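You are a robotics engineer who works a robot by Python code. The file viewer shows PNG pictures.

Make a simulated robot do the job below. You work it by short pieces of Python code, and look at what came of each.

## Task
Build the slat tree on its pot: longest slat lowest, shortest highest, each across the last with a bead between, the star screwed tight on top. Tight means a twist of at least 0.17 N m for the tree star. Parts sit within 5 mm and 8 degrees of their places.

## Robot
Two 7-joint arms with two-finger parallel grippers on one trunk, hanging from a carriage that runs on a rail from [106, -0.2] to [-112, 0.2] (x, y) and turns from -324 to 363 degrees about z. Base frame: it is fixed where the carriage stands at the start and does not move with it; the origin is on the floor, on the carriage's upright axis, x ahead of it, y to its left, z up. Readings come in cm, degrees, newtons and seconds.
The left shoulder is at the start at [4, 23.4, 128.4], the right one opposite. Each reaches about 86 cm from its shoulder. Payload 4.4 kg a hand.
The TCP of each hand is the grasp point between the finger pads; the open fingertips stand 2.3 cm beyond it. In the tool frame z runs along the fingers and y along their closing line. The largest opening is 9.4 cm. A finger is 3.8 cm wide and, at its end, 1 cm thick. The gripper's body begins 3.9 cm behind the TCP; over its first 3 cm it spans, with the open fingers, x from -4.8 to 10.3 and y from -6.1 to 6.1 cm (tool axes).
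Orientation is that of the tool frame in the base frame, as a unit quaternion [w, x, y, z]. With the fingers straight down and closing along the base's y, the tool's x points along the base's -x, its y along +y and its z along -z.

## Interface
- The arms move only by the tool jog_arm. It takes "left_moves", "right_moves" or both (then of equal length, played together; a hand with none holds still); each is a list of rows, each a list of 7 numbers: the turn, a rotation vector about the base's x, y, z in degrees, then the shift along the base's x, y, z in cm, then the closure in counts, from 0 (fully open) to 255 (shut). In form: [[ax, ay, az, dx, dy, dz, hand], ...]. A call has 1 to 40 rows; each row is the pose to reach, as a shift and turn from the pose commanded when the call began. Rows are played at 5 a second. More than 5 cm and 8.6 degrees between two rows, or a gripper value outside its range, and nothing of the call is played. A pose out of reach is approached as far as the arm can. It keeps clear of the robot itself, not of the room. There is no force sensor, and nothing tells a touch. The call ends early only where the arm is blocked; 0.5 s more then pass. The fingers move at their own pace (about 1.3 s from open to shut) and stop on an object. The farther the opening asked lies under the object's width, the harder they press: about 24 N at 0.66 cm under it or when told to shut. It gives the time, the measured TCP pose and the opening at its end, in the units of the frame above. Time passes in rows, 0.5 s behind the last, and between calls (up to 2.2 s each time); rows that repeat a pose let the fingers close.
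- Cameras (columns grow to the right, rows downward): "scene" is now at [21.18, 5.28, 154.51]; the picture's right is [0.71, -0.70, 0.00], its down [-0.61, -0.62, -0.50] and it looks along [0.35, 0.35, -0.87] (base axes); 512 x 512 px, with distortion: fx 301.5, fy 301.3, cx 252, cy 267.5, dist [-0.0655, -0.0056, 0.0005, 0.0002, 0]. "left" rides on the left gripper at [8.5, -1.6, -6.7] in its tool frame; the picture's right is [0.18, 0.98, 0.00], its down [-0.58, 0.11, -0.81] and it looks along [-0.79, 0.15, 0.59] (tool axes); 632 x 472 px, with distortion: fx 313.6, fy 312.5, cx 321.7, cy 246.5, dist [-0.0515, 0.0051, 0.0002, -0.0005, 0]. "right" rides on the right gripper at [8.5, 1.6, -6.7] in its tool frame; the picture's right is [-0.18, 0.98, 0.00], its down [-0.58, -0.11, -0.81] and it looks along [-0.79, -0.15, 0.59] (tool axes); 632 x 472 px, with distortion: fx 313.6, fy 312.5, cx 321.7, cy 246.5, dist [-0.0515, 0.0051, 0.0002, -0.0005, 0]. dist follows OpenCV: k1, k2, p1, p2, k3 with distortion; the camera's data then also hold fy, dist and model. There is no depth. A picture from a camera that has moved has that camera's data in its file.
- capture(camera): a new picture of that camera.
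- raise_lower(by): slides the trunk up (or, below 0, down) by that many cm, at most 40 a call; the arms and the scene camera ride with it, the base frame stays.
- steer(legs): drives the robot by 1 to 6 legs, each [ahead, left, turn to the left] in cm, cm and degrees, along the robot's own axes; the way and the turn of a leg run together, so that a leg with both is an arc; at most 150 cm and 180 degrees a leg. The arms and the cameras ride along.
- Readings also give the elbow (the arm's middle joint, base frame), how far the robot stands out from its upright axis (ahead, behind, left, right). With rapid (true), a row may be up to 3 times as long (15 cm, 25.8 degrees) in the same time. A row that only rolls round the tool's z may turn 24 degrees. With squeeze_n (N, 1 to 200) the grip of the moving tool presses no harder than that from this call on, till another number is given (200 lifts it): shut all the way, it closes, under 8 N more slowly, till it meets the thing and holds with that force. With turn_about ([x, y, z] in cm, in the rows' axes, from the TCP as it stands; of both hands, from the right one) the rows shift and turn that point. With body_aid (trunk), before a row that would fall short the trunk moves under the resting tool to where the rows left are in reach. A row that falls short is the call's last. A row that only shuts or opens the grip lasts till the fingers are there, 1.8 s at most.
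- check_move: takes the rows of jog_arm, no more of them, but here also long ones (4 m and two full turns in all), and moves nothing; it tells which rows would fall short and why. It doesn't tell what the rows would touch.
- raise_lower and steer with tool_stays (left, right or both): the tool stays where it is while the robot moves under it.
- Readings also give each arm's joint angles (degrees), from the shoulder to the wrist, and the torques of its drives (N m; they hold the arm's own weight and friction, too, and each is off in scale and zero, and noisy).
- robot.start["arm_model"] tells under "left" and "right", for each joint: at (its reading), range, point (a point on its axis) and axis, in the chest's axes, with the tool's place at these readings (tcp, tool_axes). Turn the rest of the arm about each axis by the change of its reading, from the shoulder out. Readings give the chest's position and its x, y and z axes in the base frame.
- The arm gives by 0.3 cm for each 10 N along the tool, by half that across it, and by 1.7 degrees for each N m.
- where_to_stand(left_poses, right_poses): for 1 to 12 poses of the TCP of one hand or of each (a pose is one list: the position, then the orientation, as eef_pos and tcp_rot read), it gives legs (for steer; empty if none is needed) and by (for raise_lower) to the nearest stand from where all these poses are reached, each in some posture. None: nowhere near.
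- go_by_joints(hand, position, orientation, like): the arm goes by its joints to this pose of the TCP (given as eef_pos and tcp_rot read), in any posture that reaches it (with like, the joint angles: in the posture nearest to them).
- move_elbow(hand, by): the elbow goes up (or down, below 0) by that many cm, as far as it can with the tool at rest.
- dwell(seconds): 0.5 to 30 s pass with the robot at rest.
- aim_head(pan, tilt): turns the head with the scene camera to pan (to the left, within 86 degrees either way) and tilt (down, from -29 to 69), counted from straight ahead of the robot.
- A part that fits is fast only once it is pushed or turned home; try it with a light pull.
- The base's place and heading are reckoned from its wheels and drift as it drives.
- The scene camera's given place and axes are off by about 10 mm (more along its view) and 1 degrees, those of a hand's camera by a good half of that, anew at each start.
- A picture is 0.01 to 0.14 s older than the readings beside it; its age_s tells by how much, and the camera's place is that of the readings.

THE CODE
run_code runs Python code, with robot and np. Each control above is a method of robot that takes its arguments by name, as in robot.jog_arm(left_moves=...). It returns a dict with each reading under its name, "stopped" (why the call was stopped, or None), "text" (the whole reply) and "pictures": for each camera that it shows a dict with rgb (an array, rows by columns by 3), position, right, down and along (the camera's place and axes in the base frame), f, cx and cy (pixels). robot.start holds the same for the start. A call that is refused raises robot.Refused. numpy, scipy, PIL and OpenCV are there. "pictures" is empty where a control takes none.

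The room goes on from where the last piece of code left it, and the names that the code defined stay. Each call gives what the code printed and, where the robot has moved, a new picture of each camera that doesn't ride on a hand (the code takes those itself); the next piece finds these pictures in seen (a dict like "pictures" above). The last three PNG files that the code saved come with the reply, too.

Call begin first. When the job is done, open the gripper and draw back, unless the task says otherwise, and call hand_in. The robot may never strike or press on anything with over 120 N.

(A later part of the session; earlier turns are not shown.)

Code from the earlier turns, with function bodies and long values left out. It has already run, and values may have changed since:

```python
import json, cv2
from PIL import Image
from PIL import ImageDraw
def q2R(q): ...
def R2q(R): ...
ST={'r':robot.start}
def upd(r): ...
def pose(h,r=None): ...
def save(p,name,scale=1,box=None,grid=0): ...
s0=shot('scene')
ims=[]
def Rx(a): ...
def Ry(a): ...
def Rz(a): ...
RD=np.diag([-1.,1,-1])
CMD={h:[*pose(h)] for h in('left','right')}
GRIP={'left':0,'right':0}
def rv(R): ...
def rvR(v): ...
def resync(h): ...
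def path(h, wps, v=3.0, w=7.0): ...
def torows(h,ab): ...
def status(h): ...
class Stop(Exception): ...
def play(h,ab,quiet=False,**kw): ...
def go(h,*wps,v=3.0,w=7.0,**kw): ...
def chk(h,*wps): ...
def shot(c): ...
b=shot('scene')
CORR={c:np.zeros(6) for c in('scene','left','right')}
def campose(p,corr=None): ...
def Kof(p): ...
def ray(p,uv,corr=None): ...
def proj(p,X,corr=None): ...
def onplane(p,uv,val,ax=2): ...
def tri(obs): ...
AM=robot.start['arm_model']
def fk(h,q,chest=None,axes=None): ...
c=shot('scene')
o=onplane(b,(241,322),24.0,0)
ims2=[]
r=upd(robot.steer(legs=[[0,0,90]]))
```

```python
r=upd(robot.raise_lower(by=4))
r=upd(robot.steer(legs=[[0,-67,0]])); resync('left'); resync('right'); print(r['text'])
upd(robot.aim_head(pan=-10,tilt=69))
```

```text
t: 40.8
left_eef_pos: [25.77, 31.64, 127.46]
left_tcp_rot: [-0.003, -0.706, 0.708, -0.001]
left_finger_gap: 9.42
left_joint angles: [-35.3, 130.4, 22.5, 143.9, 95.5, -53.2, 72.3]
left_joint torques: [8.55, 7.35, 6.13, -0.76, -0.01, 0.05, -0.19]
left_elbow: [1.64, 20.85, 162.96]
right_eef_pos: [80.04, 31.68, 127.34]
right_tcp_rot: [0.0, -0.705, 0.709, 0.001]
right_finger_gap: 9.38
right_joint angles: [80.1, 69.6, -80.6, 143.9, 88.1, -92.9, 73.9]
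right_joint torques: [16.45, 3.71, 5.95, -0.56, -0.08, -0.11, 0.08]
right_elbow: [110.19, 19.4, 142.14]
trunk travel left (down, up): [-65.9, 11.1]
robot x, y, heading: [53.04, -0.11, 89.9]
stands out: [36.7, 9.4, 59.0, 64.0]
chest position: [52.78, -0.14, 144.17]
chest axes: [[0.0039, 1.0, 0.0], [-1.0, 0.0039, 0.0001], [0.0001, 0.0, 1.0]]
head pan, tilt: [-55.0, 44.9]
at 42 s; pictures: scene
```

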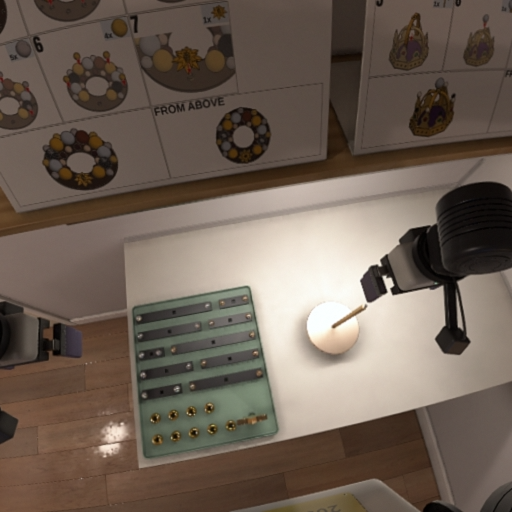

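```python
from scipy.optimize import least_squares
def ik(h,p,R,q0,elz=None,wq=0.002):
    rg=np.array(AM[h]['range']); q0=np.clip(q0,rg[:,0]+.1,rg[:,1]-.1)
    def f(q):
        pp,RR,pts=fk(h,q)
        e=[*(pp-p),*(rv(RR@R.T)*0.3),*((q-q0)*wq)]
        if elz is not None: e.append((pts[3][2]-elz)*0.02)
        return e
    s=least_squares(f,q0,bounds=(rg[:,0],rg[:,1]))
    pp,RR,pts=fk(h,s.x)
    return s.x,np.linalg.norm(pp-p),np.linalg.norm(rv(RR@R.T)),pts
q0=np.array([40,50,-70,110,70,-60,0.])
for name,p,R in [('bead near',(28,12,90),RD),('bead hover',(28,12,98),RD),('slat far',(35,42,90),RD),('slat',(50,42,90),RD),('star',(51,12,95),RD),('rod0',(76,31,120),RD),('rod90',(76,31,120),Rz(90)@RD),('look',(42,28,110),Ry(30)@RD),('look2',(42,28,110),Rz(90)@Ry(30)@RD)]:
    for ez in (125,140):
        q,e,er,pts=ik('left',np.array(p,float),R,q0,ez,wq=0.0005); print(name,ez,q.round(0),round(e,2),round(er,2),pts[3])
```

```text
bead near 125 [  43.   51. -129.  124.   11.  -62.   19.] 0.0 0.0 [  1.97  20.15 124.24]
bead near 140 [  56.   41. -147.  124.    9.  -59.   35.] 0.0 0.01 [  6.08  26.74 125.48]
bead hover 125 [ 13.  63. -88. 138.  16. -76.  -5.] 0.0 0.0 [ -2.64   8.56 125.09]
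bead hover 140 [  62.   48. -147.  138.   12.  -67.   30.] 0.0 0.01 [  2.77  26.07 129.54]
slat far 125 [  55.   34. -105.   90.   56.  -58.  -20.] 0.0 0.0 [ 10.84  30.34 124.9 ]
slat far 140 [  79.   19. -147.   90.   69.  -31.   -1.] 0.0 0.0 [ 19.18  38.84 134.65]
slat 125 [  61.   13. -115.   81.   62.  -58.   -8.] 0.0 0.0 [ 23.89  35.73 124.86]
slat 140 [  78.   -2. -147.   81.   82.  -33.    3.] 0.0 0.0 [ 32.51  39.94 133.75]
star 125 [  62.   -3. -141.  121.   38.  -70.   57.] 0.0 0.0 [ 33.26  35.9  124.74]
star 140 [  68.  -10. -147.  121.   39.  -64.   66.] 0.01 0.01 [ 37.66  36.79 127.84]
rod0 125 [  55.  -20.  -75.   89.   53. -113.    7.] 0.0 0.0 [ 45.27  32.2  125.09]
rod0 140 [ 84. -18. -98.  89.  84. -84.  18.] 0.0 0.0 [ 44.32  38.2  139.93]
rod90 125 [  54.  -20.  -75.   89.   53. -113.   97.] 0.0 0.0 [ 45.3   32.11 125.  ]
rod90 140 [ 84. -18. -98.  89.  84. -84. 108.] 0.0 0.0 [ 44.32  38.2  139.92]
look 125 [  64.   22. -104.  126.   67. -115.   21.] 0.0 0.0 [ 18.58  35.92 127.63]
look 140 [  86.   11. -126.  126.   79.  -89.   29.] 0.0 0.0 [ 24.63  40.99 139.89]
look2 125 [ 53.  36. -84. 121.  86. -95.  85.] 0.0 0.0 [  9.94  29.75 124.99]
look2 140 [  86.   29. -123.  121.  100.  -63.   83.] 0.0 0.0 [ 13.44  37.7  139.86]
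at 42 s; pictures: none, as the robot has not moved
```

```python
def play(h,ab,quiet=False,tol=0.6,**kw):
    for i in range(0,len(ab),40):
        ch=ab[i:i+40]
        r=upd(robot.jog_arm(**{h+'_moves':torows(h,ch)},**kw))
        CMD[h]=[ch[-1][0].copy(),ch[-1][1].copy()]; GRIP[h]=ch[-1][2]
        if r['stopped']:
            print('STOPPED',r['stopped']); print(status(h)); resync(h); raise Stop(r['stopped'])
        if np.linalg.norm(pose(h)[0]-CMD[h][0])>tol or np.linalg.norm(rv(pose(h)[1]@CMD[h][1].T))>3:
            print('SHORT',r['text']); print(status(h)); raise Stop('short')
    if not quiet: print(status(h))
    return r
go('left',((32,30,116),Rz(90)@RD),v=2)
r=upd(robot.move_elbow(hand='left',by=-28)); print(r['text'])
```

```text
SHORT t: 43.0
left_eef_pos: [26.61, 31.74, 125.84]
left_tcp_rot: [-0.003, -0.706, 0.708, -0.001]
left_finger_gap: 9.42
left_joint angles: [-39.7, 132.7, 23.2, 143.9, 91.3, -50.7, 76.6]
left_joint torques: [8.65, 6.54, 5.54, -0.02, 0.11, -0.03, -0.15]
left_elbow: [2.72, 23.38, 162.9]
left hand out of reach, approached as far as the arm can: row 2 (row 2: joint 4 at its end (1 is at the shoulder); short by 2.0 cm and 0.0 degrees)
right_eef_pos: [80.08, 31.69, 127.35]
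right_tcp_rot: [0.0, -0.705, 0.709, 0.001]
right_finger_gap: 9.38
right_joint angles: [80.1, 69.6, -80.6, 143.9, 88.1, -92.9, 73.9]
right_joint torques: [16.06, 4.45, 5.99, -0.15, -0.05, 0.03, -0.06]
right_elbow: [110.21, 19.34, 141.95]
left joints allow a turn about the tool's z of: [240.0, -90.0]
trunk travel left (down, up): [-65.9, 11.1]
robot x, y, heading: [53.08, -0.11, 89.9]
stands out: [36.6, 9.4, 58.0, 64.0]
chest position: [52.82, -0.14, 144.17]
chest axes: [[0.0039, 1.0, 0.0], [-1.0, 0.0039, 0.0001], [0.0001, 0.0, 1.0]]
head pan, tilt: [-10.0, 68.8]
left p=[ 26.61  31.74 125.84] err=[-5.39  1.74  9.84] rerr=[-0.32  0.16 -0.16] gap=9.42 j=[-39.7, 132.7, 23.2, 143.9, 91.3, -50.7, 76.6] el=[2.72, 23.38, 162.9] t=43.0
Traceback (most recent call last):
  File "code11", line 13, in <module>
    go('left',((32,30,116),Rz(90)@RD),v=2)
    ~~^^^^^^^^^^^^^^^^^^^^^^^^^^^^^^^^^^^^
  File "code3", line 40, in go
    def go(h,*wps,v=3.0,w=7.0,**kw): return play(h,path(h,wps,v,w),**kw)
                                            ~~~~^^^^^^^^^^^^^^^^^^^^^^^^
  File "code11", line 10, in play
    print('SHORT',r['text']); print(status(h)); raise Stop('short')
                                                ^^^^^^^^^^^^^^^^^^^
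Stop: short
at 43 s; pictures: scene
```

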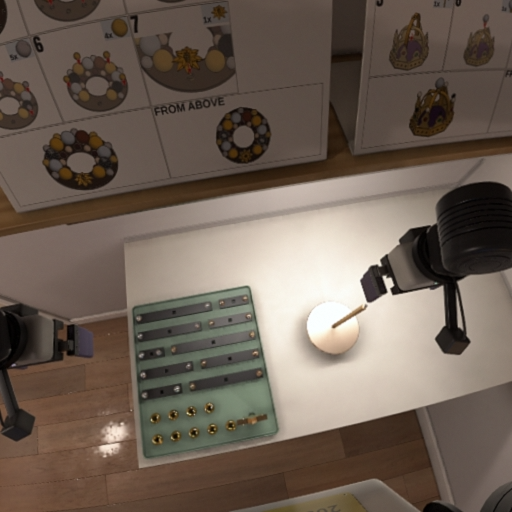

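```python
r=upd(robot.move_elbow(hand='left',by=-28)); resync('left'); print(status('left'))
try: go('left',((27,34,122),Rz(90)@RD),((30,34,113),None),v=2,tol=3)
except Stop: pass
```

```text
left p=[ 26.6   31.75 125.86] err=[0. 0. 0.] rerr=[0. 0. 0.] gap=9.42 j=[-66.1, 115.1, 57.4, 143.9, 87.4, -76.0, 76.4] el=[-3.28, 21.45, 150.02] t=44.5
left p=[ 30.09  34.28 112.93] err=[ 0.09  0.28 -0.07] rerr=[-0.24  0.08 -0.16] gap=9.42 j=[-66.6, 144.3, 26.9, 133.1, 68.3, -42.3, 96.1] el=[8.76, 33.71, 154.32] t=46.6
at 47 s; pictures: scene
```

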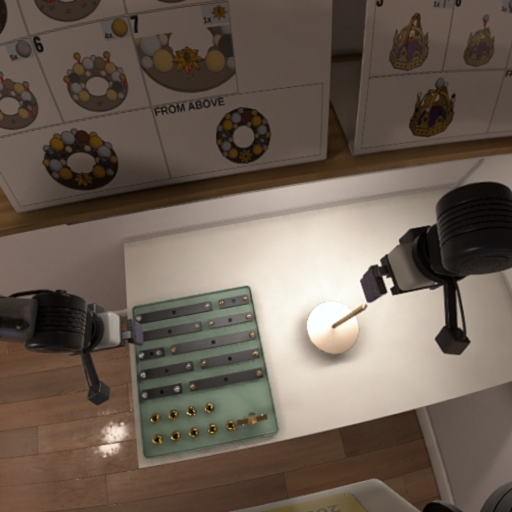

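```python
qc=np.array(ST['r']['left_joint angles'])
for tp in [(20,30,115),(15,28,115),(25,30,112)]:
    q,e,er,pts=ik('left',np.array(tp,float),Rz(90)@RD,np.array([50,60,-80,130,70,-70,70.]),132,wq=0.0005); print(tp,q.round(0),e,pts[3])
    for s in np.linspace(0,1,7):
        p,R,pts=fk('left',qc+(q-qc)*s); print('   ',p,R[:,2],'wr',pts[5],'el',pts[3])
```

```text
(20, 30, 115) [ 14.  72. -34. 139.  64. -91.  56.] 0.00014930941196239793 [ -5.59   9.68 132.21]
    [ 30.05  34.19 113.03] [-0. -0. -1.] wr [ 30.1   34.25 129.23] el [  8.93  33.77 154.14]
    [ 20.01  35.86 116.9 ] [-0.16  0.09 -0.98] wr [ 22.57  34.45 132.84] el [  2.51  26.52 157.4 ]
    [ 12.99  34.28 119.22] [-0.24  0.1  -0.97] wr [ 16.9   32.71 134.86] el [ -2.59  18.7  157.06]
    [  9.72  31.54 119.25] [-0.24  0.07 -0.97] wr [ 13.69  30.45 134.92] el [ -6.07  11.97 153.27]
    [ 10.26  29.48 117.63] [-0.18  0.03 -0.98] wr [ 13.23  28.97 133.55] el [ -7.78   7.75 146.88]
    [ 14.03  29.03 115.76] [-0.09  0.01 -1.  ] wr [ 15.46  28.89 131.9 ] el [ -7.61   6.94 139.31]
    [ 20.  30. 115.] [-0. -0. -1.] wr [ 20.01  30.   131.2 ] el [ -5.59   9.68 132.21]
(15, 28, 115) [-20.  71.   1. 138.  64. -91.  45.] 0.0002444300405567208 [ -6.     2.96 132.06]
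    [ 30.05  34.19 113.03] [-0. -0. -1.] wr [ 30.1   34.25 129.23] el [  8.93  33.77 154.14]
    [ 22.81  35.63 115.75] [-0.1   0.07 -0.99] wr [ 24.39  34.48 131.83] el [  2.65  27.77 155.31]
    [ 17.04  34.97 117.6 ] [-0.16  0.1  -0.98] wr [ 19.66  33.42 133.51] el [ -2.36  21.11 154.31]
    [ 13.24  33.07 118.22] [-0.18  0.08 -0.98] wr [ 16.21  31.7  134.09] el [ -5.86  14.61 151.12]
    [ 11.67  30.83 117.68] [-0.16  0.06 -0.99] wr [ 14.25  29.91 133.65] el [ -7.68   9.02 145.98]
    [ 12.33  28.99 116.4 ] [-0.09  0.03 -1.  ] wr [ 13.86  28.57 132.52] el [ -7.73   5.   139.4 ]
    [ 15.  28. 115.] [-0. -0. -1.] wr [ 15.01  28.   131.2 ] el [ -6.     2.96 132.06]
(25, 30, 112) [ 39.  68. -68. 138.  59. -86.  68.] 3.303442616483105e-05 [ -4.07  15.54 132.09]
    [ 30.05  34.19 113.03] [-0. -0. -1.] wr [ 30.1   34.25 129.23] el [  8.93  33.77 154.14]
    [ 17.34  35.59 117.38] [-0.19  0.09 -0.98] wr [ 20.5   34.09 133.2 ] el [  1.98  25.11 158.61]
    [  9.44  32.59 119.17] [-0.27  0.08 -0.96] wr [ 13.85  31.22 134.7 ] el [ -3.36  15.95 157.93]
    [  7.38  28.95 117.52] [-0.24  0.04 -0.97] wr [ 11.2   28.29 133.25] el [ -6.75   9.08 152.69]
    [ 10.59  27.36 114.29] [-0.13  0.01 -0.99] wr [ 12.74  27.25 130.34] el [ -7.97   6.52 144.84]
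    [ 17.27  28.13 112.01] [-0.03 -0.01 -1.  ] wr [ 17.8   28.28 128.2 ] el [ -7.02   8.95 137.1 ]
    [ 25.  30. 112.] [-0. -0. -1.] wr [ 25.   30.  128.2] el [ -4.07  15.54 132.09]
at 47 s; pictures: none, as the robot has not moved
```

```python
r=upd(robot.go_by_joints(hand='left',position=[25,30,112],orientation=R2q(Rz(90)@RD),like=[39,68,-68,138,59,-86,68])); resync('left'); print(r['text'])
a=shot('left'); save(a,'a.png',2,grid=50)
```

```text
t: 51.2
left_eef_pos: [24.93, 29.95, 111.93]
left_tcp_rot: [0.0, 0.708, -0.706, 0.002]
left_finger_gap: 9.42
left_joint angles: [39.0, 67.9, -67.7, 138.7, 59.1, -86.4, 68.4]
left_joint torques: [6.82, 9.56, 6.98, 4.36, -0.08, 0.09, -0.14]
left_elbow: [-4.05, 15.53, 131.84]
right_eef_pos: [80.09, 31.69, 127.35]
right_tcp_rot: [0.0, -0.705, 0.709, 0.001]
right_finger_gap: 9.38
right_joint angles: [80.0, 69.6, -80.3, 143.9, 88.2, -93.0, 73.9]
right_joint torques: [16.15, 5.55, 6.17, 0.35, -0.13, -0.07, 0.02]
right_elbow: [110.27, 19.38, 141.81]
trunk travel left (down, up): [-65.9, 11.1]
robot x, y, heading: [53.08, -0.11, 89.9]
stands out: [36.6, 9.4, 64.1, 64.0]
chest position: [52.91, -0.16, 144.14]
chest axes: [[0.0039, 1.0, 0.0], [-1.0, 0.0039, 0.0], [0.0, 0.0, 1.0]]
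head pan, tilt: [-10.0, 68.8]
at 51 s; pictures: scene, a.png
```

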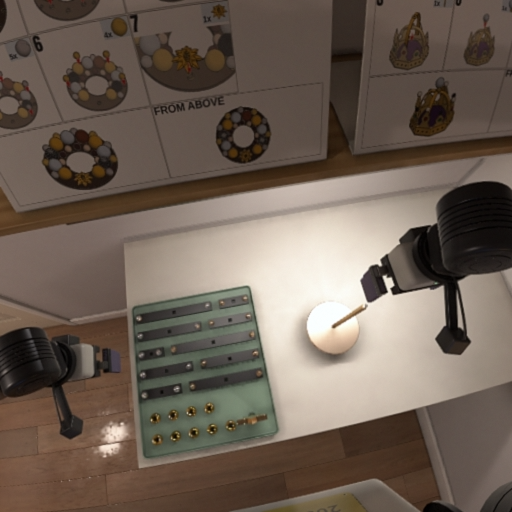

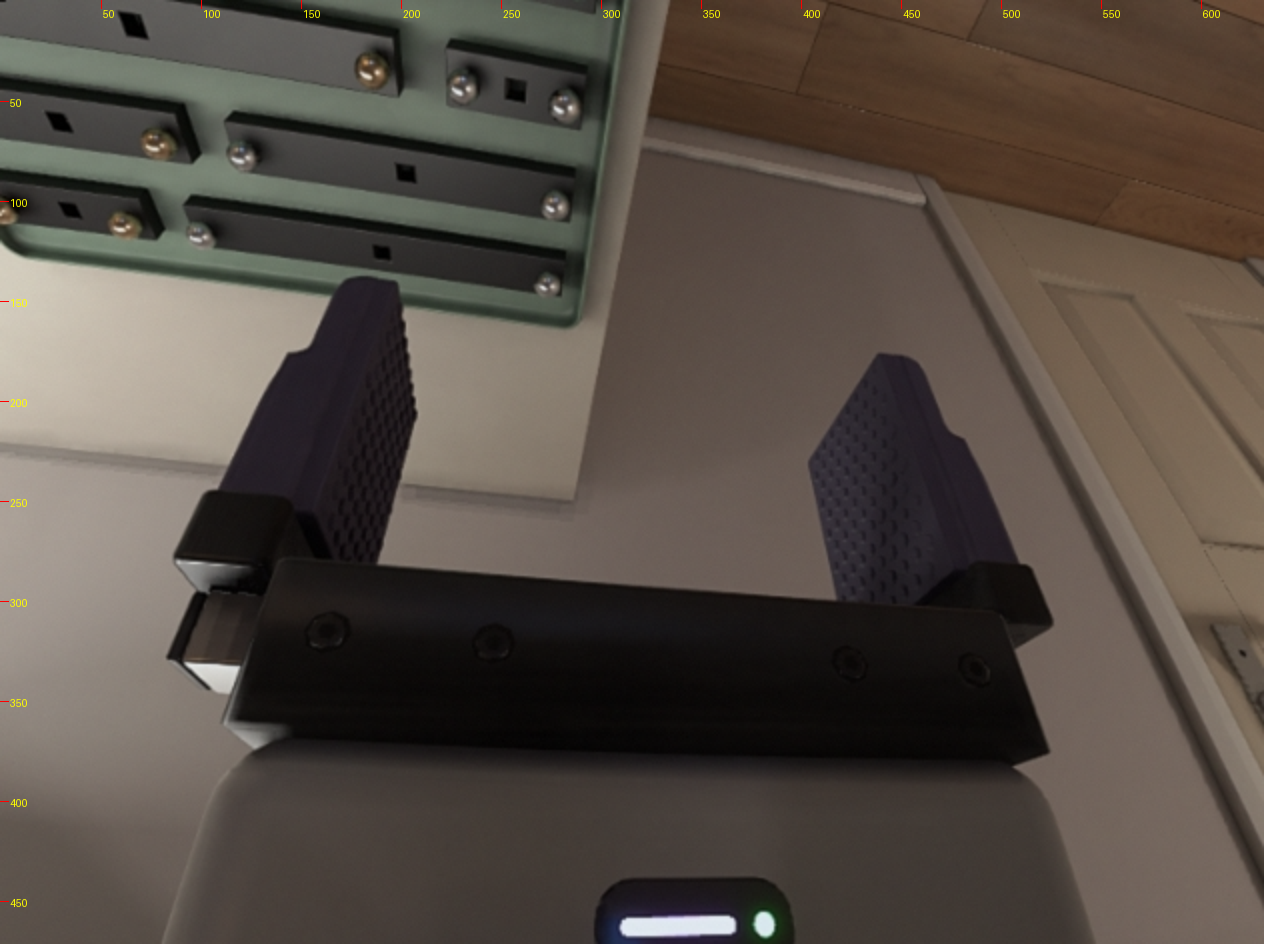

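```python
def ori(yaw,tilt=0): return Rz(yaw)@Ry(tilt)@RD
def elb(h): return np.array(ST['r'][h+'_elbow'])
def guard(h):
    if elb(h)[1]>35 and elb(h)[2]>122: raise Stop('elbow near shelf '+str(elb(h)))
CAL=[]
for p,yw,tl in [((38,27,105),90,15),((38,27,104),45,20),((33,27,104),0,20),((44,27,104),0,20)]:
    go('left',(p,ori(yw,tl))); guard('left'); CAL.append(shot('left'))
def sheet(L,name,n=2,scale=1):
    L=[x['rgb'] if isinstance(x,dict) else np.array(x) for x in L]
    while len(L)%n: L.append(np.zeros_like(L[0]))
    save(np.vstack([np.hstack(L[i:i+n]) for i in range(0,len(L),n)]),name,scale)
sheet(CAL,'a.png',2,1.2)
```

```text
left p=[ 37.96  26.93 105.1 ] err=[-0.04 -0.07  0.1 ] rerr=[ 0.3   0.05 -0.25] gap=9.42 j=[37.0, 42.4, -75.7, 127.5, 60.5, -96.4, 79.8] el=[6.45, 22.55, 121.0] t=52.9
left p=[ 38.18  27.13 104.03] err=[0.18 0.13 0.03] rerr=[ 0.01 -0.17  0.03] gap=9.42 j=[48.4, 36.7, -91.5, 123.5, 61.5, -101.3, 44.6] el=[9.59, 27.71, 123.23] t=54.7
left p=[ 33.07  27.14 104.1 ] err=[0.07 0.14 0.1 ] rerr=[ 0.09 -0.19 -0.13] gap=9.42 j=[56.9, 41.9, -106.0, 130.9, 48.0, -99.5, 6.8] el=[6.7, 28.33, 127.13] t=56.7
left p=[ 44.06  26.98 104.07] err=[ 0.06 -0.02  0.07] rerr=[ 0.02 -0.19  0.11] gap=9.42 j=[60.5, 21.7, -108.5, 122.3, 57.0, -101.0, 18.5] el=[18.7, 35.13, 125.35] t=58.0
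Traceback (most recent call last):
  File "code15", line 8, in <module>
    go('left',(p,ori(yw,tl))); guard('left'); CAL.append(shot('left'))
                               ~~~~~^^^^^^^^
  File "code15", line 5, in guard
    if elb(h)[1]>35 and elb(h)[2]>122: raise Stop('elbow near shelf '+str(elb(h)))
                                       ^^^^^^^^^^^^^^^^^^^^^^^^^^^^^^^^^^^^^^^^^^^
Stop: elbow near shelf [ 18.7   35.13 125.35]
at 58 s; pictures: scene
```

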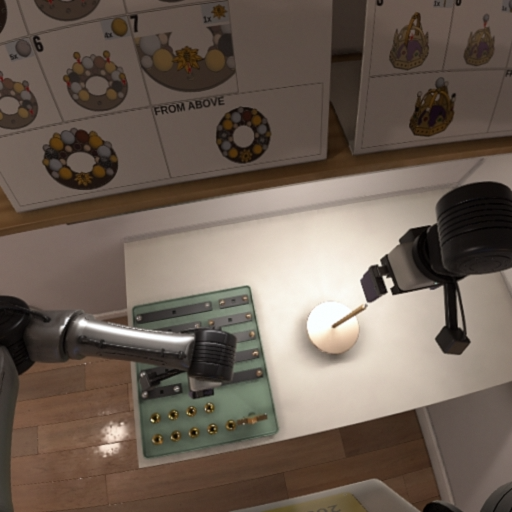

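```python
def shelfd(P):
    P=np.array(P); lo=np.array([22,46,133]); hi=np.array([132,70,175]); return np.linalg.norm(np.maximum(0,np.maximum(lo-P,P-hi)))
def guard(h):
    if shelfd(elb(h))<10: raise Stop('elbow near shelf '+str(elb(h)))
go('left',((36,27,106),ori(45,10)))
go('right',((92,32,127.3),ori(90)),((100,24,122),None),v=2,tol=2)
go('right',((102,16,112),ori(90)),v=2)
print(ST['r']['stands out'])
```

```text
left p=[ 36.04  27.02 105.95] err=[ 0.04  0.02 -0.05] rerr=[ 0.25  0.03 -0.28] gap=9.42 j=[54.0, 44.1, -96.3, 132.0, 56.6, -91.9, 46.0] el=[5.75, 27.33, 126.89] t=59.9
right p=[100.1   23.98 122.15] err=[ 0.1  -0.02  0.15] rerr=[ 0.08  0.08 -0.32] gap=9.38 j=[71.0, 108.8, -87.2, 137.2, 82.8, -75.2, 29.5] el=[112.88, -5.25, 146.9] t=63.4
right p=[102.16  15.94 112.11] err=[ 0.16 -0.06  0.11] rerr=[ 0.08 -0.08  0.49] gap=9.38 j=[66.9, 113.2, -111.7, 134.9, 62.9, -53.9, 28.2] el=[111.93, -7.88, 148.43] t=65.3
[36.1, 15.3, 54.2, 66.2]
at 65 s; pictures: scene
```

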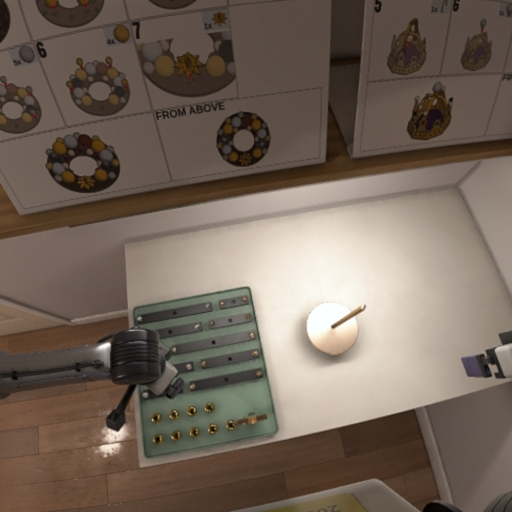

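```python
r=upd(robot.move_elbow(hand='right',by=-22)); resync('right'); print(status('right'),r['stands out'])
r=upd(robot.steer(legs=[[0,-8.5,0],[0,0,15]])); resync('left'); resync('right'); print(r['text'])
upd(robot.aim_head(pan=-20,tilt=69))
```

```text
right p=[102.16  15.9  112.16] err=[0. 0. 0.] rerr=[0. 0. 0.] gap=9.38 j=[126.3, 139.7, -136.2, 135.0, 56.9, -95.4, 4.3] el=[101.75, -16.82, 126.75] t=67.6 [36.1, 23.2, 54.2, 57.4]
t: 69.6
left_eef_pos: [38.13, 21.84, 106.11]
left_tcp_rot: [-0.075, -0.494, 0.865, -0.042]
left_finger_gap: 9.42
left_joint angles: [54.2, 43.9, -97.5, 131.3, 56.0, -90.9, 45.9]
left_joint torques: [9.22, 2.96, 6.73, 4.85, 0.19, -0.26, -0.16]
left_elbow: [8.73, 14.55, 127.25]
right_eef_pos: [104.86, 27.74, 112.07]
right_tcp_rot: [0.0, 0.794, -0.608, 0.0]
right_finger_gap: 9.38
right_joint angles: [126.2, 139.7, -136.3, 135.0, 56.9, -95.4, 4.3]
right_joint torques: [-6.12, -7.82, 6.28, 5.02, 0.07, -0.16, -0.04]
right_elbow: [113.32, -3.73, 126.81]
trunk travel left (down, up): [-66.5, 10.5]
robot x, y, heading: [61.59, -0.24, 104.7]
stands out: [36.1, 23.1, 54.2, 57.4]
chest position: [61.39, -0.16, 144.77]
chest axes: [[-0.2516, 0.9678, 0.0], [-0.9678, -0.2516, -0.0001], [-0.0001, 0.0, 1.0]]
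head pan, tilt: [-10.0, 68.8]
at 71 s; pictures: scene
```

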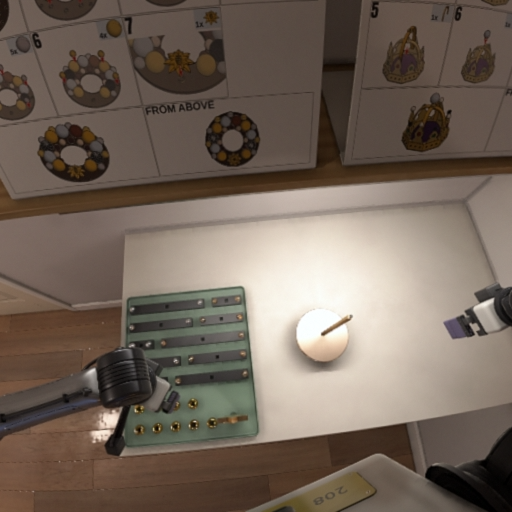

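```python
CAL=[]
for p,yw,tl in [((38,27,105),90,15),((42,22,104),120,10),((38,28,103),45,20),((31,27,104),0,20),((44,27,104),0,20),((38,30,103),-30,5),((33,20,100),0,0),((40,17,104),70,25)]:
    go('left',(p,ori(yw,tl))); guard('left'); CAL.append(shot('left'))
sheet(CAL[:4],'a.png',2,1.3); sheet(CAL[4:],'b.png',2,1.3)
```

```text
left p=[ 38.01  26.95 104.97] err=[ 0.01 -0.05 -0.03] rerr=[0.3  0.25 0.05] gap=9.42 j=[51.8, 41.3, -88.4, 119.0, 66.6, -90.2, 64.2] el=[9.85, 15.13, 126.18] t=72.2
left p=[ 41.83  21.86 103.95] err=[-0.17 -0.14 -0.05] rerr=[0.13 0.15 0.43] gap=9.42 j=[42.1, 42.0, -86.6, 128.2, 54.1, -87.2, 101.0] el=[10.7, 11.75, 122.69] t=73.7
left p=[ 38.02  27.87 102.79] err=[ 0.02 -0.13 -0.21] rerr=[-0.17  0.02  0.18] gap=9.42 j=[58.7, 34.0, -100.5, 114.1, 63.2, -94.9, 26.7] el=[13.08, 19.97, 127.23] t=76.3
left p=[ 30.73  27.01 103.88] err=[-0.27  0.01 -0.12] rerr=[-0.02 -0.19 -0.11] gap=9.42 j=[67.4, 43.6, -113.4, 123.6, 47.8, -88.6, -13.0] el=[8.14, 17.46, 132.55] t=78.1
left p=[ 43.98  26.94 104.27] err=[-0.02 -0.06  0.27] rerr=[ 0.13 -0.08  0.09] gap=9.42 j=[62.5, 23.6, -109.4, 120.3, 52.3, -98.9, 0.6] el=[17.92, 24.59, 127.61] t=79.6
left p=[ 37.98  29.76 102.93] err=[-0.02 -0.24 -0.07] rerr=[ 0.02  0.22 -0.15] gap=9.42 j=[69.4, 37.1, -114.5, 120.1, 51.5, -72.7, -40.0] el=[10.67, 20.93, 132.37] t=81.1
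left p=[33.03 19.95 99.82] err=[ 0.03 -0.05 -0.18] rerr=[-0.11 -0.   -0.  ] gap=9.42 j=[57.2, 53.0, -113.1, 127.9, 40.8, -68.0, -15.3] el=[5.27, 10.12, 130.61] t=82.5
left p=[ 39.95  16.88 104.04] err=[-0.05 -0.12  0.04] rerr=[ 0.19 -0.05 -0.02] gap=9.42 j=[48.3, 39.5, -97.3, 127.6, 64.6, -97.7, 58.4] el=[11.11, 14.51, 124.02] t=85.2
Traceback (most recent call last):
  File "code18", line 5, in <module>
    sheet(CAL[:4],'a.png',2,1.3); sheet(CAL[4:],'b.png',2,1.3)
    ^^^^^
NameError: name 'sheet' is not defined
at 85 s; pictures: scene
```

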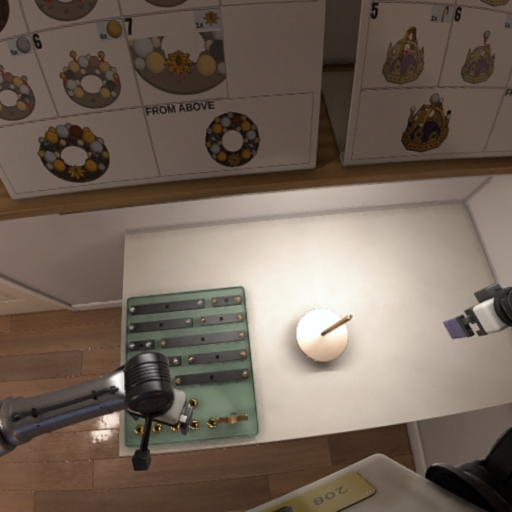

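```python
def sheet(L,name,n=2,scale=1):
    L=[x['rgb'] if isinstance(x,dict) else np.array(x) for x in L]
    while len(L)%n: L.append(np.zeros_like(L[0]))
    save(np.vstack([np.hstack(L[i:i+n]) for i in range(0,len(L),n)]),name,scale)
sheet(CAL[:4],'a.png',2,1.3); sheet(CAL[4:],'b.png',2,1.3)
```

```text
at 85 s; pictures: a.png, b.png
```

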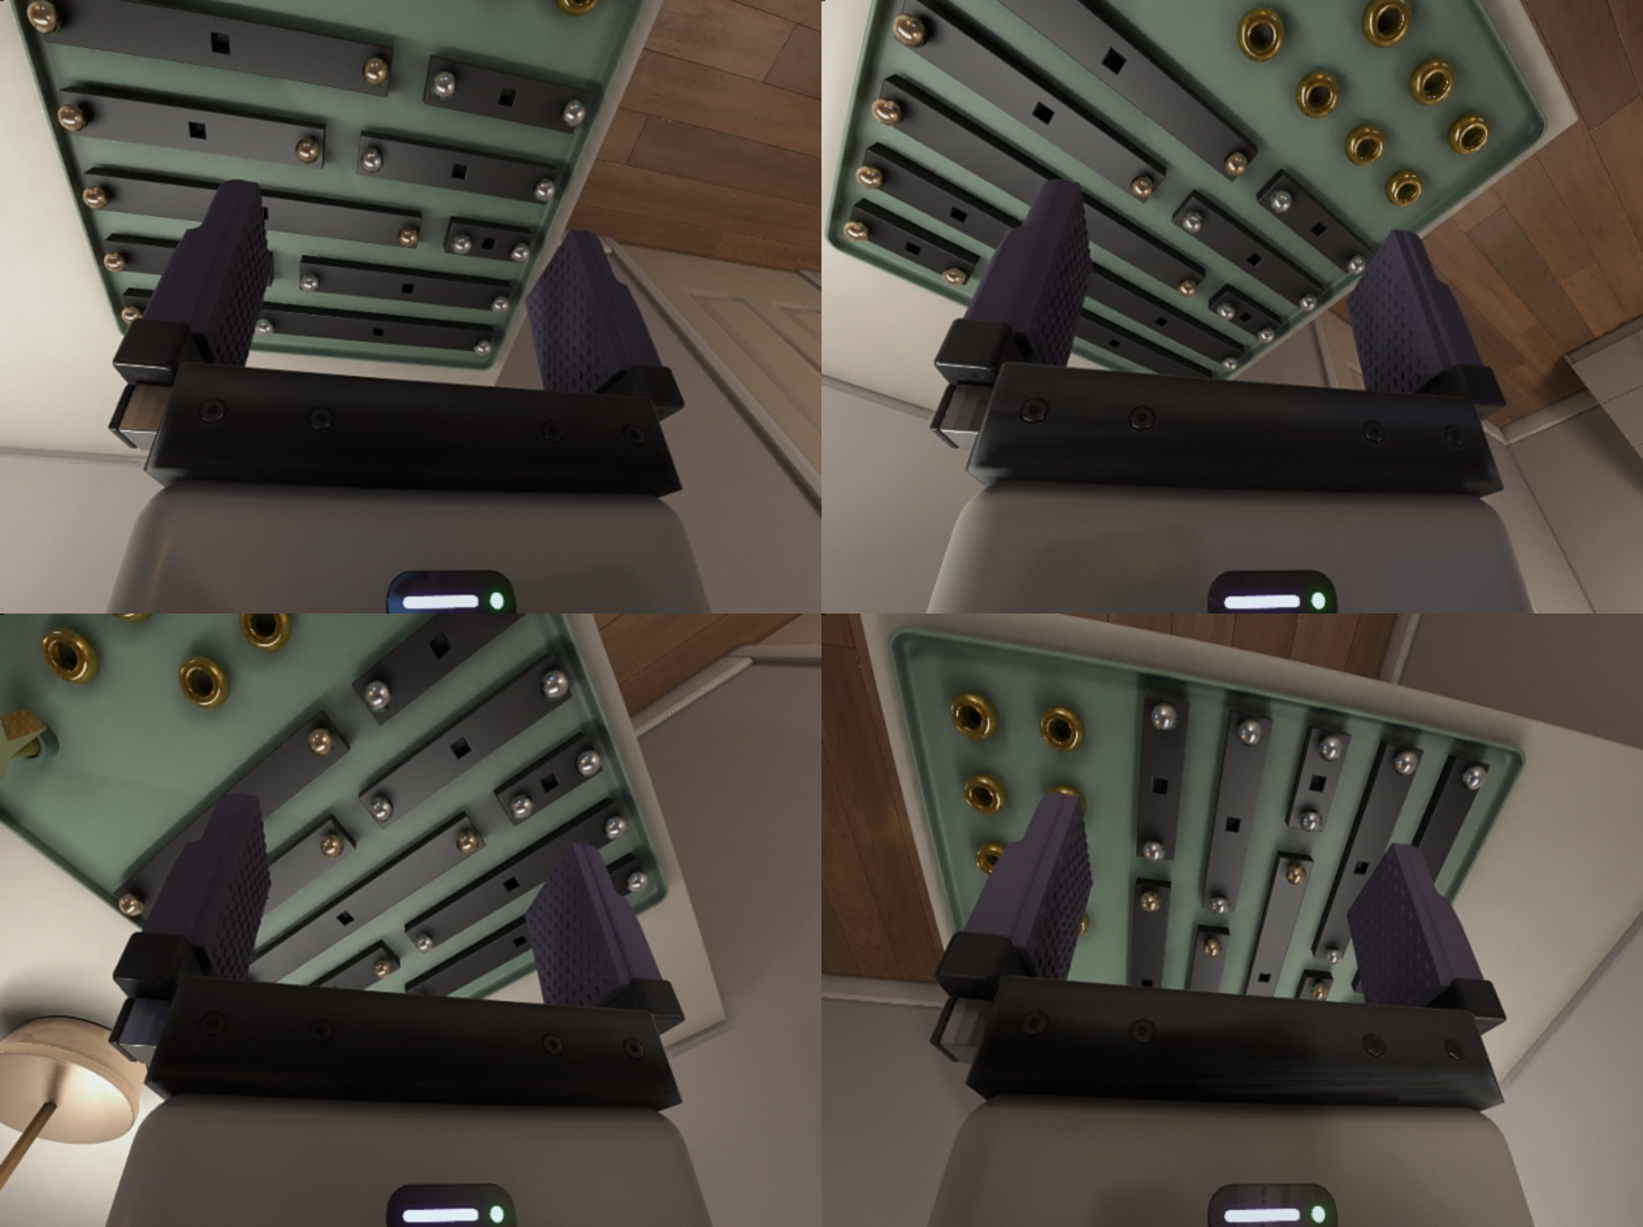

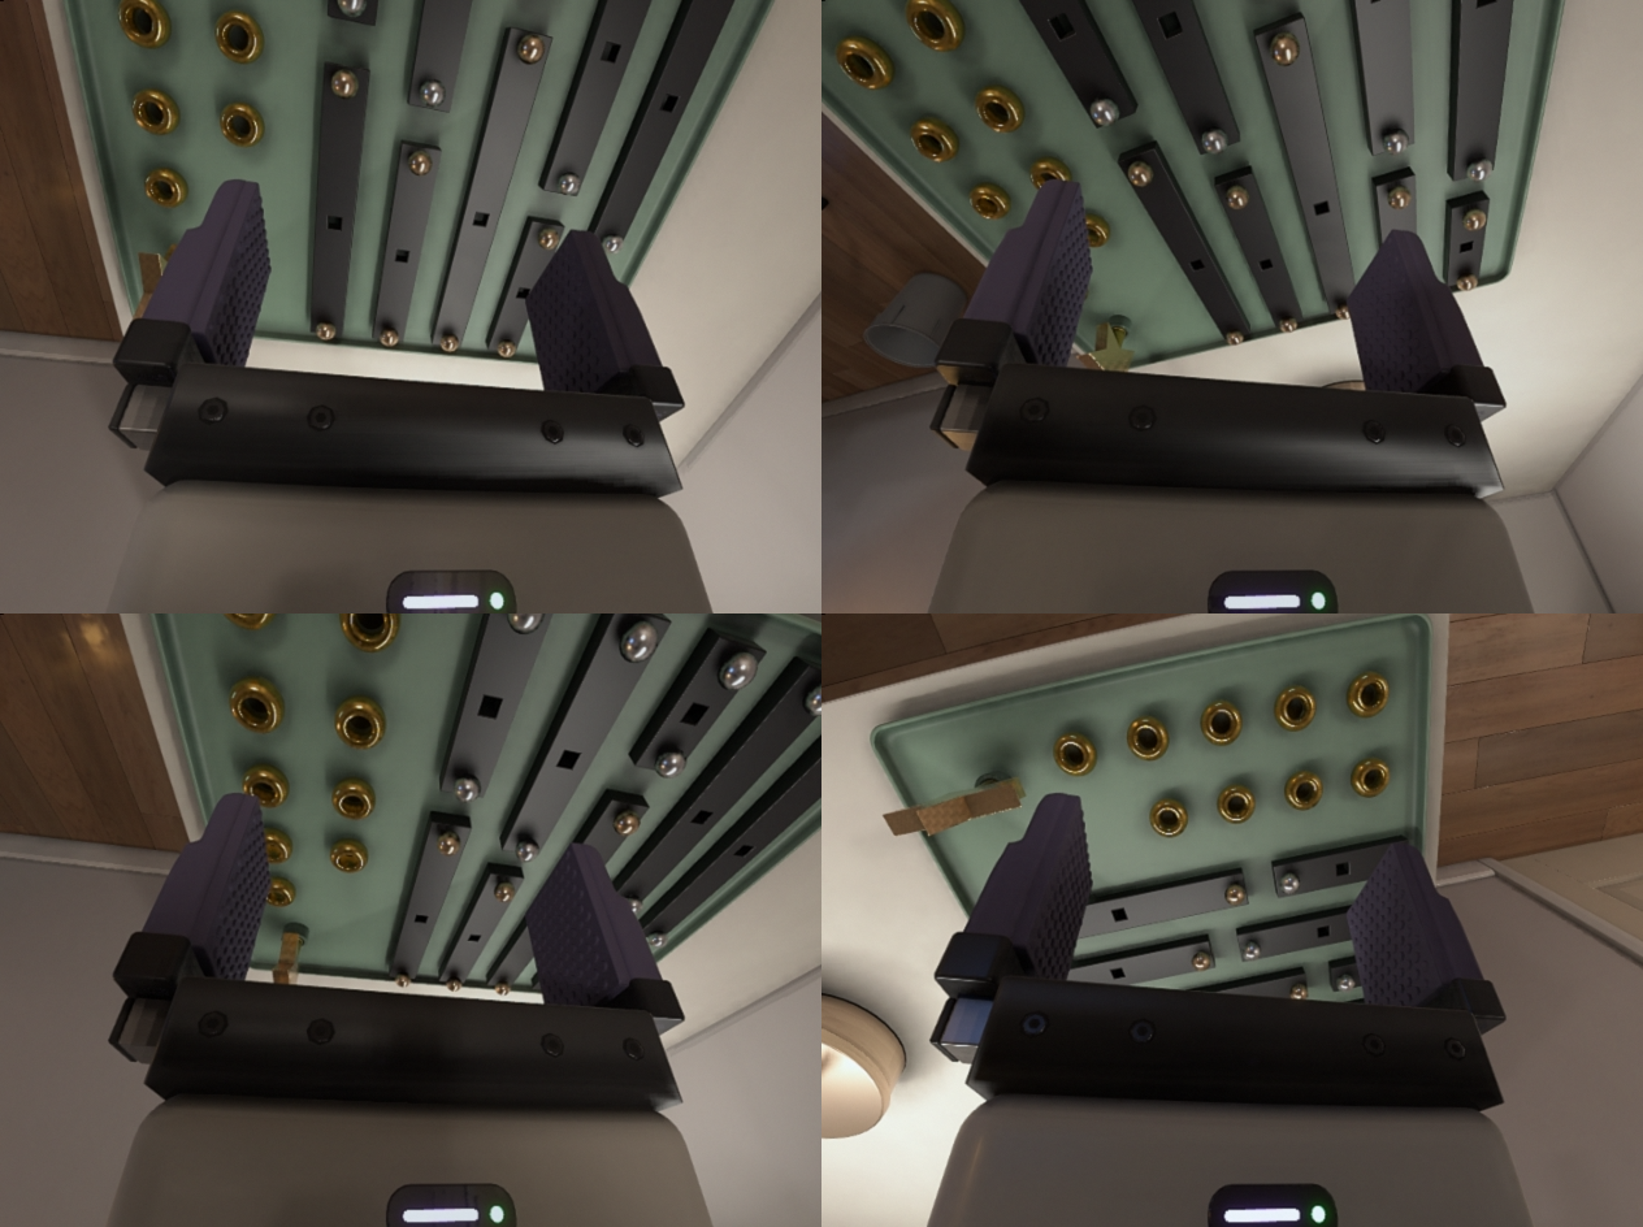

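```python
ann=[dict(G1=(220,43),S1=(507,97),G2=(197,130),S2=(459,172),S3=(488,243),S4=(408,288),S5=(378,332)),
dict(G1=(1113,60),G2=(1043,112),G4=(958,215),G5=(912,248),S1=(1318,229),S2=(1254,259),S3=(1246,316),S4=(1161,321),S5=(1114,343)),
dict(S1=(440,645),S2=(460,747),S3=(548,782),G3=(345,917),S4=(511,884),S5=(519,941)),
dict(S1=(1160,786),S2=(1232,824),S3=(1317,783),S4=(1360,868),G3=(1264,977)),
dict(G1=(335,222),G2=(402,256),G3=(481,219),S4=(610,51),S5=(668,103)),
dict(S1=(1062,25),S2=(1169,24),G3=(1322,208),G1=(1197,265),G2=(1266,264),G5=(1466,247)),
dict(S1=(490,707),S2=(567,759),S3=(695,714),S4=(702,817),S5=(744,850),G1=(421,918),G2=(474,938)),
dict(S1=(1342,869),S2=(1323,932),G1=(1119,914),G2=(1118,973))]
def refine_dark(p,uv,r=11):
    g=p['rgb'][...,0].astype(np.float32)*0.5+p['rgb'][...,2].astype(np.float32)*0.5
    S=4; P=cv2.getRectSubPix(g,(2*r+1,2*r+1),(float(uv[0]),float(uv[1]))); P=cv2.resize(P,None,fx=S,fy=S,interpolation=cv2.INTER_CUBIC)
    n=P.shape[0]; c=(n-1)/2
    lo=np.percentile(P[n//2-8:n//2+8,n//2-8:n//2+8],30); hi=np.percentile(P,55)
    m=(P<(lo+hi)/2).astype(np.uint8); k,lab=cv2.connectedComponents(m)
    cc=lab[n//2-6:n//2+6,n//2-6:n//2+6]; l=np.bincount(cc[cc>0]).argmax()
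    pts=np.argwhere(lab==l)[:,::-1].astype(np.int32); M=cv2.moments(cv2.convexHull(pts))
    return np.array([uv[0]+(M['m10']/M['m00']-c)/S, uv[1]+(M['m01']/M['m00']-c)/S])
OBS=[]
for i,d in enumerate(ann):
    for k,(x,y) in d.items():
        uv=np.array([(x+.5)/1.3-.5-632*(i%2),(y+.5)/1.3-.5-472*((i%4)//2)])
        u2=refine_dark(CAL[i],uv)
        if np.linalg.norm(u2-uv)>1.5: print('off',i,k,u2-uv); u2=uv
        OBS.append((CAL[i],k,u2))
def ba(OBS,cams,posefree=True,sp=0.05,sr=0.1):
    names=sorted({k for _,k,_ in OBS}); ids=sorted({p['id'] for p,_,_ in OBS})
    X0=np.array([tri([(p,uv) for p,kk,uv in OBS if kk==k])[0] for k in names])
    nc=6*len(cams); n=len(names)*3
    def f(x):
        C={c:x[6*i:6*i+6] for i,c in enumerate(cams)}; X=x[nc:nc+n].reshape(-1,3); D=x[nc+n:].reshape(-1,6)
        e=[]
        for p,k,uv in OBS:
            c=C.get(p['cam'],CORR[p['cam']])+(D[ids.index(p['id'])] if posefree else 0)
            e.extend((proj(p,X[names.index(k)],c)-uv)/0.4)
        if posefree: e.extend((D/np.array([sr]*3+[sp]*3)).ravel())
        return np.array(e)
    x0=np.concatenate([CORR[c] for c in cams]+[X0.ravel(),np.zeros(6*len(ids) if posefree else 0)])
    s=least_squares(f,x0,loss='soft_l1',f_scale=2)
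    cov=np.linalg.inv(s.jac.T@s.jac); sd=np.sqrt(np.diag(cov))
    print('rms px',np.sqrt(np.mean(s.fun[:2*len(OBS)]**2))*0.4)
    for i,c in enumerate(cams): print(c,s.x[6*i:6*i+6],'sd',sd[6*i:6*i+6])
    if posefree: print(s.x[nc+n:].reshape(-1,6))
    return {c:s.x[6*i:6*i+6] for i,c in enumerate(cams)},dict(zip(names,s.x[nc:nc+n].reshape(-1,3)))
C,HP=ba(OBS,['left'],False)
C,HP=ba(OBS,['left'],True)
for k,v in HP.items(): print(k,v)
```

```text
off 4 S4 [0.96 1.23]
rms px 0.4381707877910249
left [-0.36  0.73  0.41 -0.    0.19 -1.51] sd [0.11 0.09 0.07 0.05 0.08 0.05]
rms px 0.10926632144897444
left [-0.47  0.73  0.48  0.01  0.15 -1.55] sd [0.15 0.21 0.2  0.08 0.16 0.17]
[[-0.03  0.04 -0.06  0.    0.01 -0.02]
 [ 0.01 -0.   -0.   -0.   -0.   -0.02]
 [ 0.   -0.03  0.04  0.   -0.    0.03]
 [-0.03  0.04  0.01  0.03  0.01  0.02]
 [ 0.01 -0.02  0.02 -0.    0.    0.  ]
 [ 0.08 -0.06  0.02 -0.02 -0.04 -0.03]
 [-0.06  0.01 -0.04 -0.03  0.02  0.02]
 [ 0.02  0.03  0.01  0.01 -0.01  0.  ]]
G1 [48.27 23.32 87.67]
G2 [50.1  28.3  87.68]
G3 [46.54 33.35 87.68]
G4 [ 49.24  25.14 102.73]
G5 [53.79 43.35 87.67]
S1 [31.53 23.38 87.68]
S2 [33.36 28.38 87.67]
S3 [29.78 33.43 87.66]
S4 [35.21 38.39 87.68]
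S5 [37.06 43.44 87.64]
at 85 s; pictures: none, as the robot has not moved
```

```python
CORR['left']=C['left']
HP['G4']=onplane(CAL[1],[uv for p,k,uv in OBS if k=='G4'][0],87.67); print(HP['G4'])
def ortho(p,x0,x1,y0,y1,z,ppc=30,grid=1):
    xs=np.arange(x0,x1,1/ppc); ys=np.arange(y1,y0,-1/ppc); X,Y=np.meshgrid(xs,ys)
    uv=proj(p,np.stack([X,Y,np.full_like(X,z)],-1)).astype(np.float32)
    im=cv2.remap(p['rgb'],uv[...,0],uv[...,1],cv2.INTER_CUBIC)
    return im
def axes_on(im,x0,y1,ppc,step=2,gain=1.0):
    im=Image.fromarray(np.clip(255*(im/255.)**(1/gain),0,255).astype(np.uint8)); d=ImageDraw.Draw(im); w,h=im.size
    for x in np.arange(np.ceil(x0/step)*step,x0+w/ppc,step): X=(x-x0)*ppc; d.line([(X,0),(X,8)],fill=(255,0,0)); d.text((X+2,8),'%g'%round(x,2),fill=(255,255,0))
    for y in np.arange(np.floor(y1/step)*step,y1-h/ppc,-step): Y=(y1-y)*ppc; d.line([(0,Y),(8,Y)],fill=(255,0,0)); d.text((10,Y-4),'%g'%round(y,2),fill=(255,255,0))
    return im
axes_on(ortho(CAL[0],24,60,18,48,87.67,40),24,48,40,gain=1.4).save('a.png')
axes_on(ortho(CAL[4],24,60,18,48,87.67,40),24,48,40,gain=1.4).save('b.png')
save(CAL[7],'c.png',3,(0,0,500,260),grid=20)
```

```text
[51.93 38.35 87.67]
at 85 s; pictures: a.png, b.png, c.png
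```

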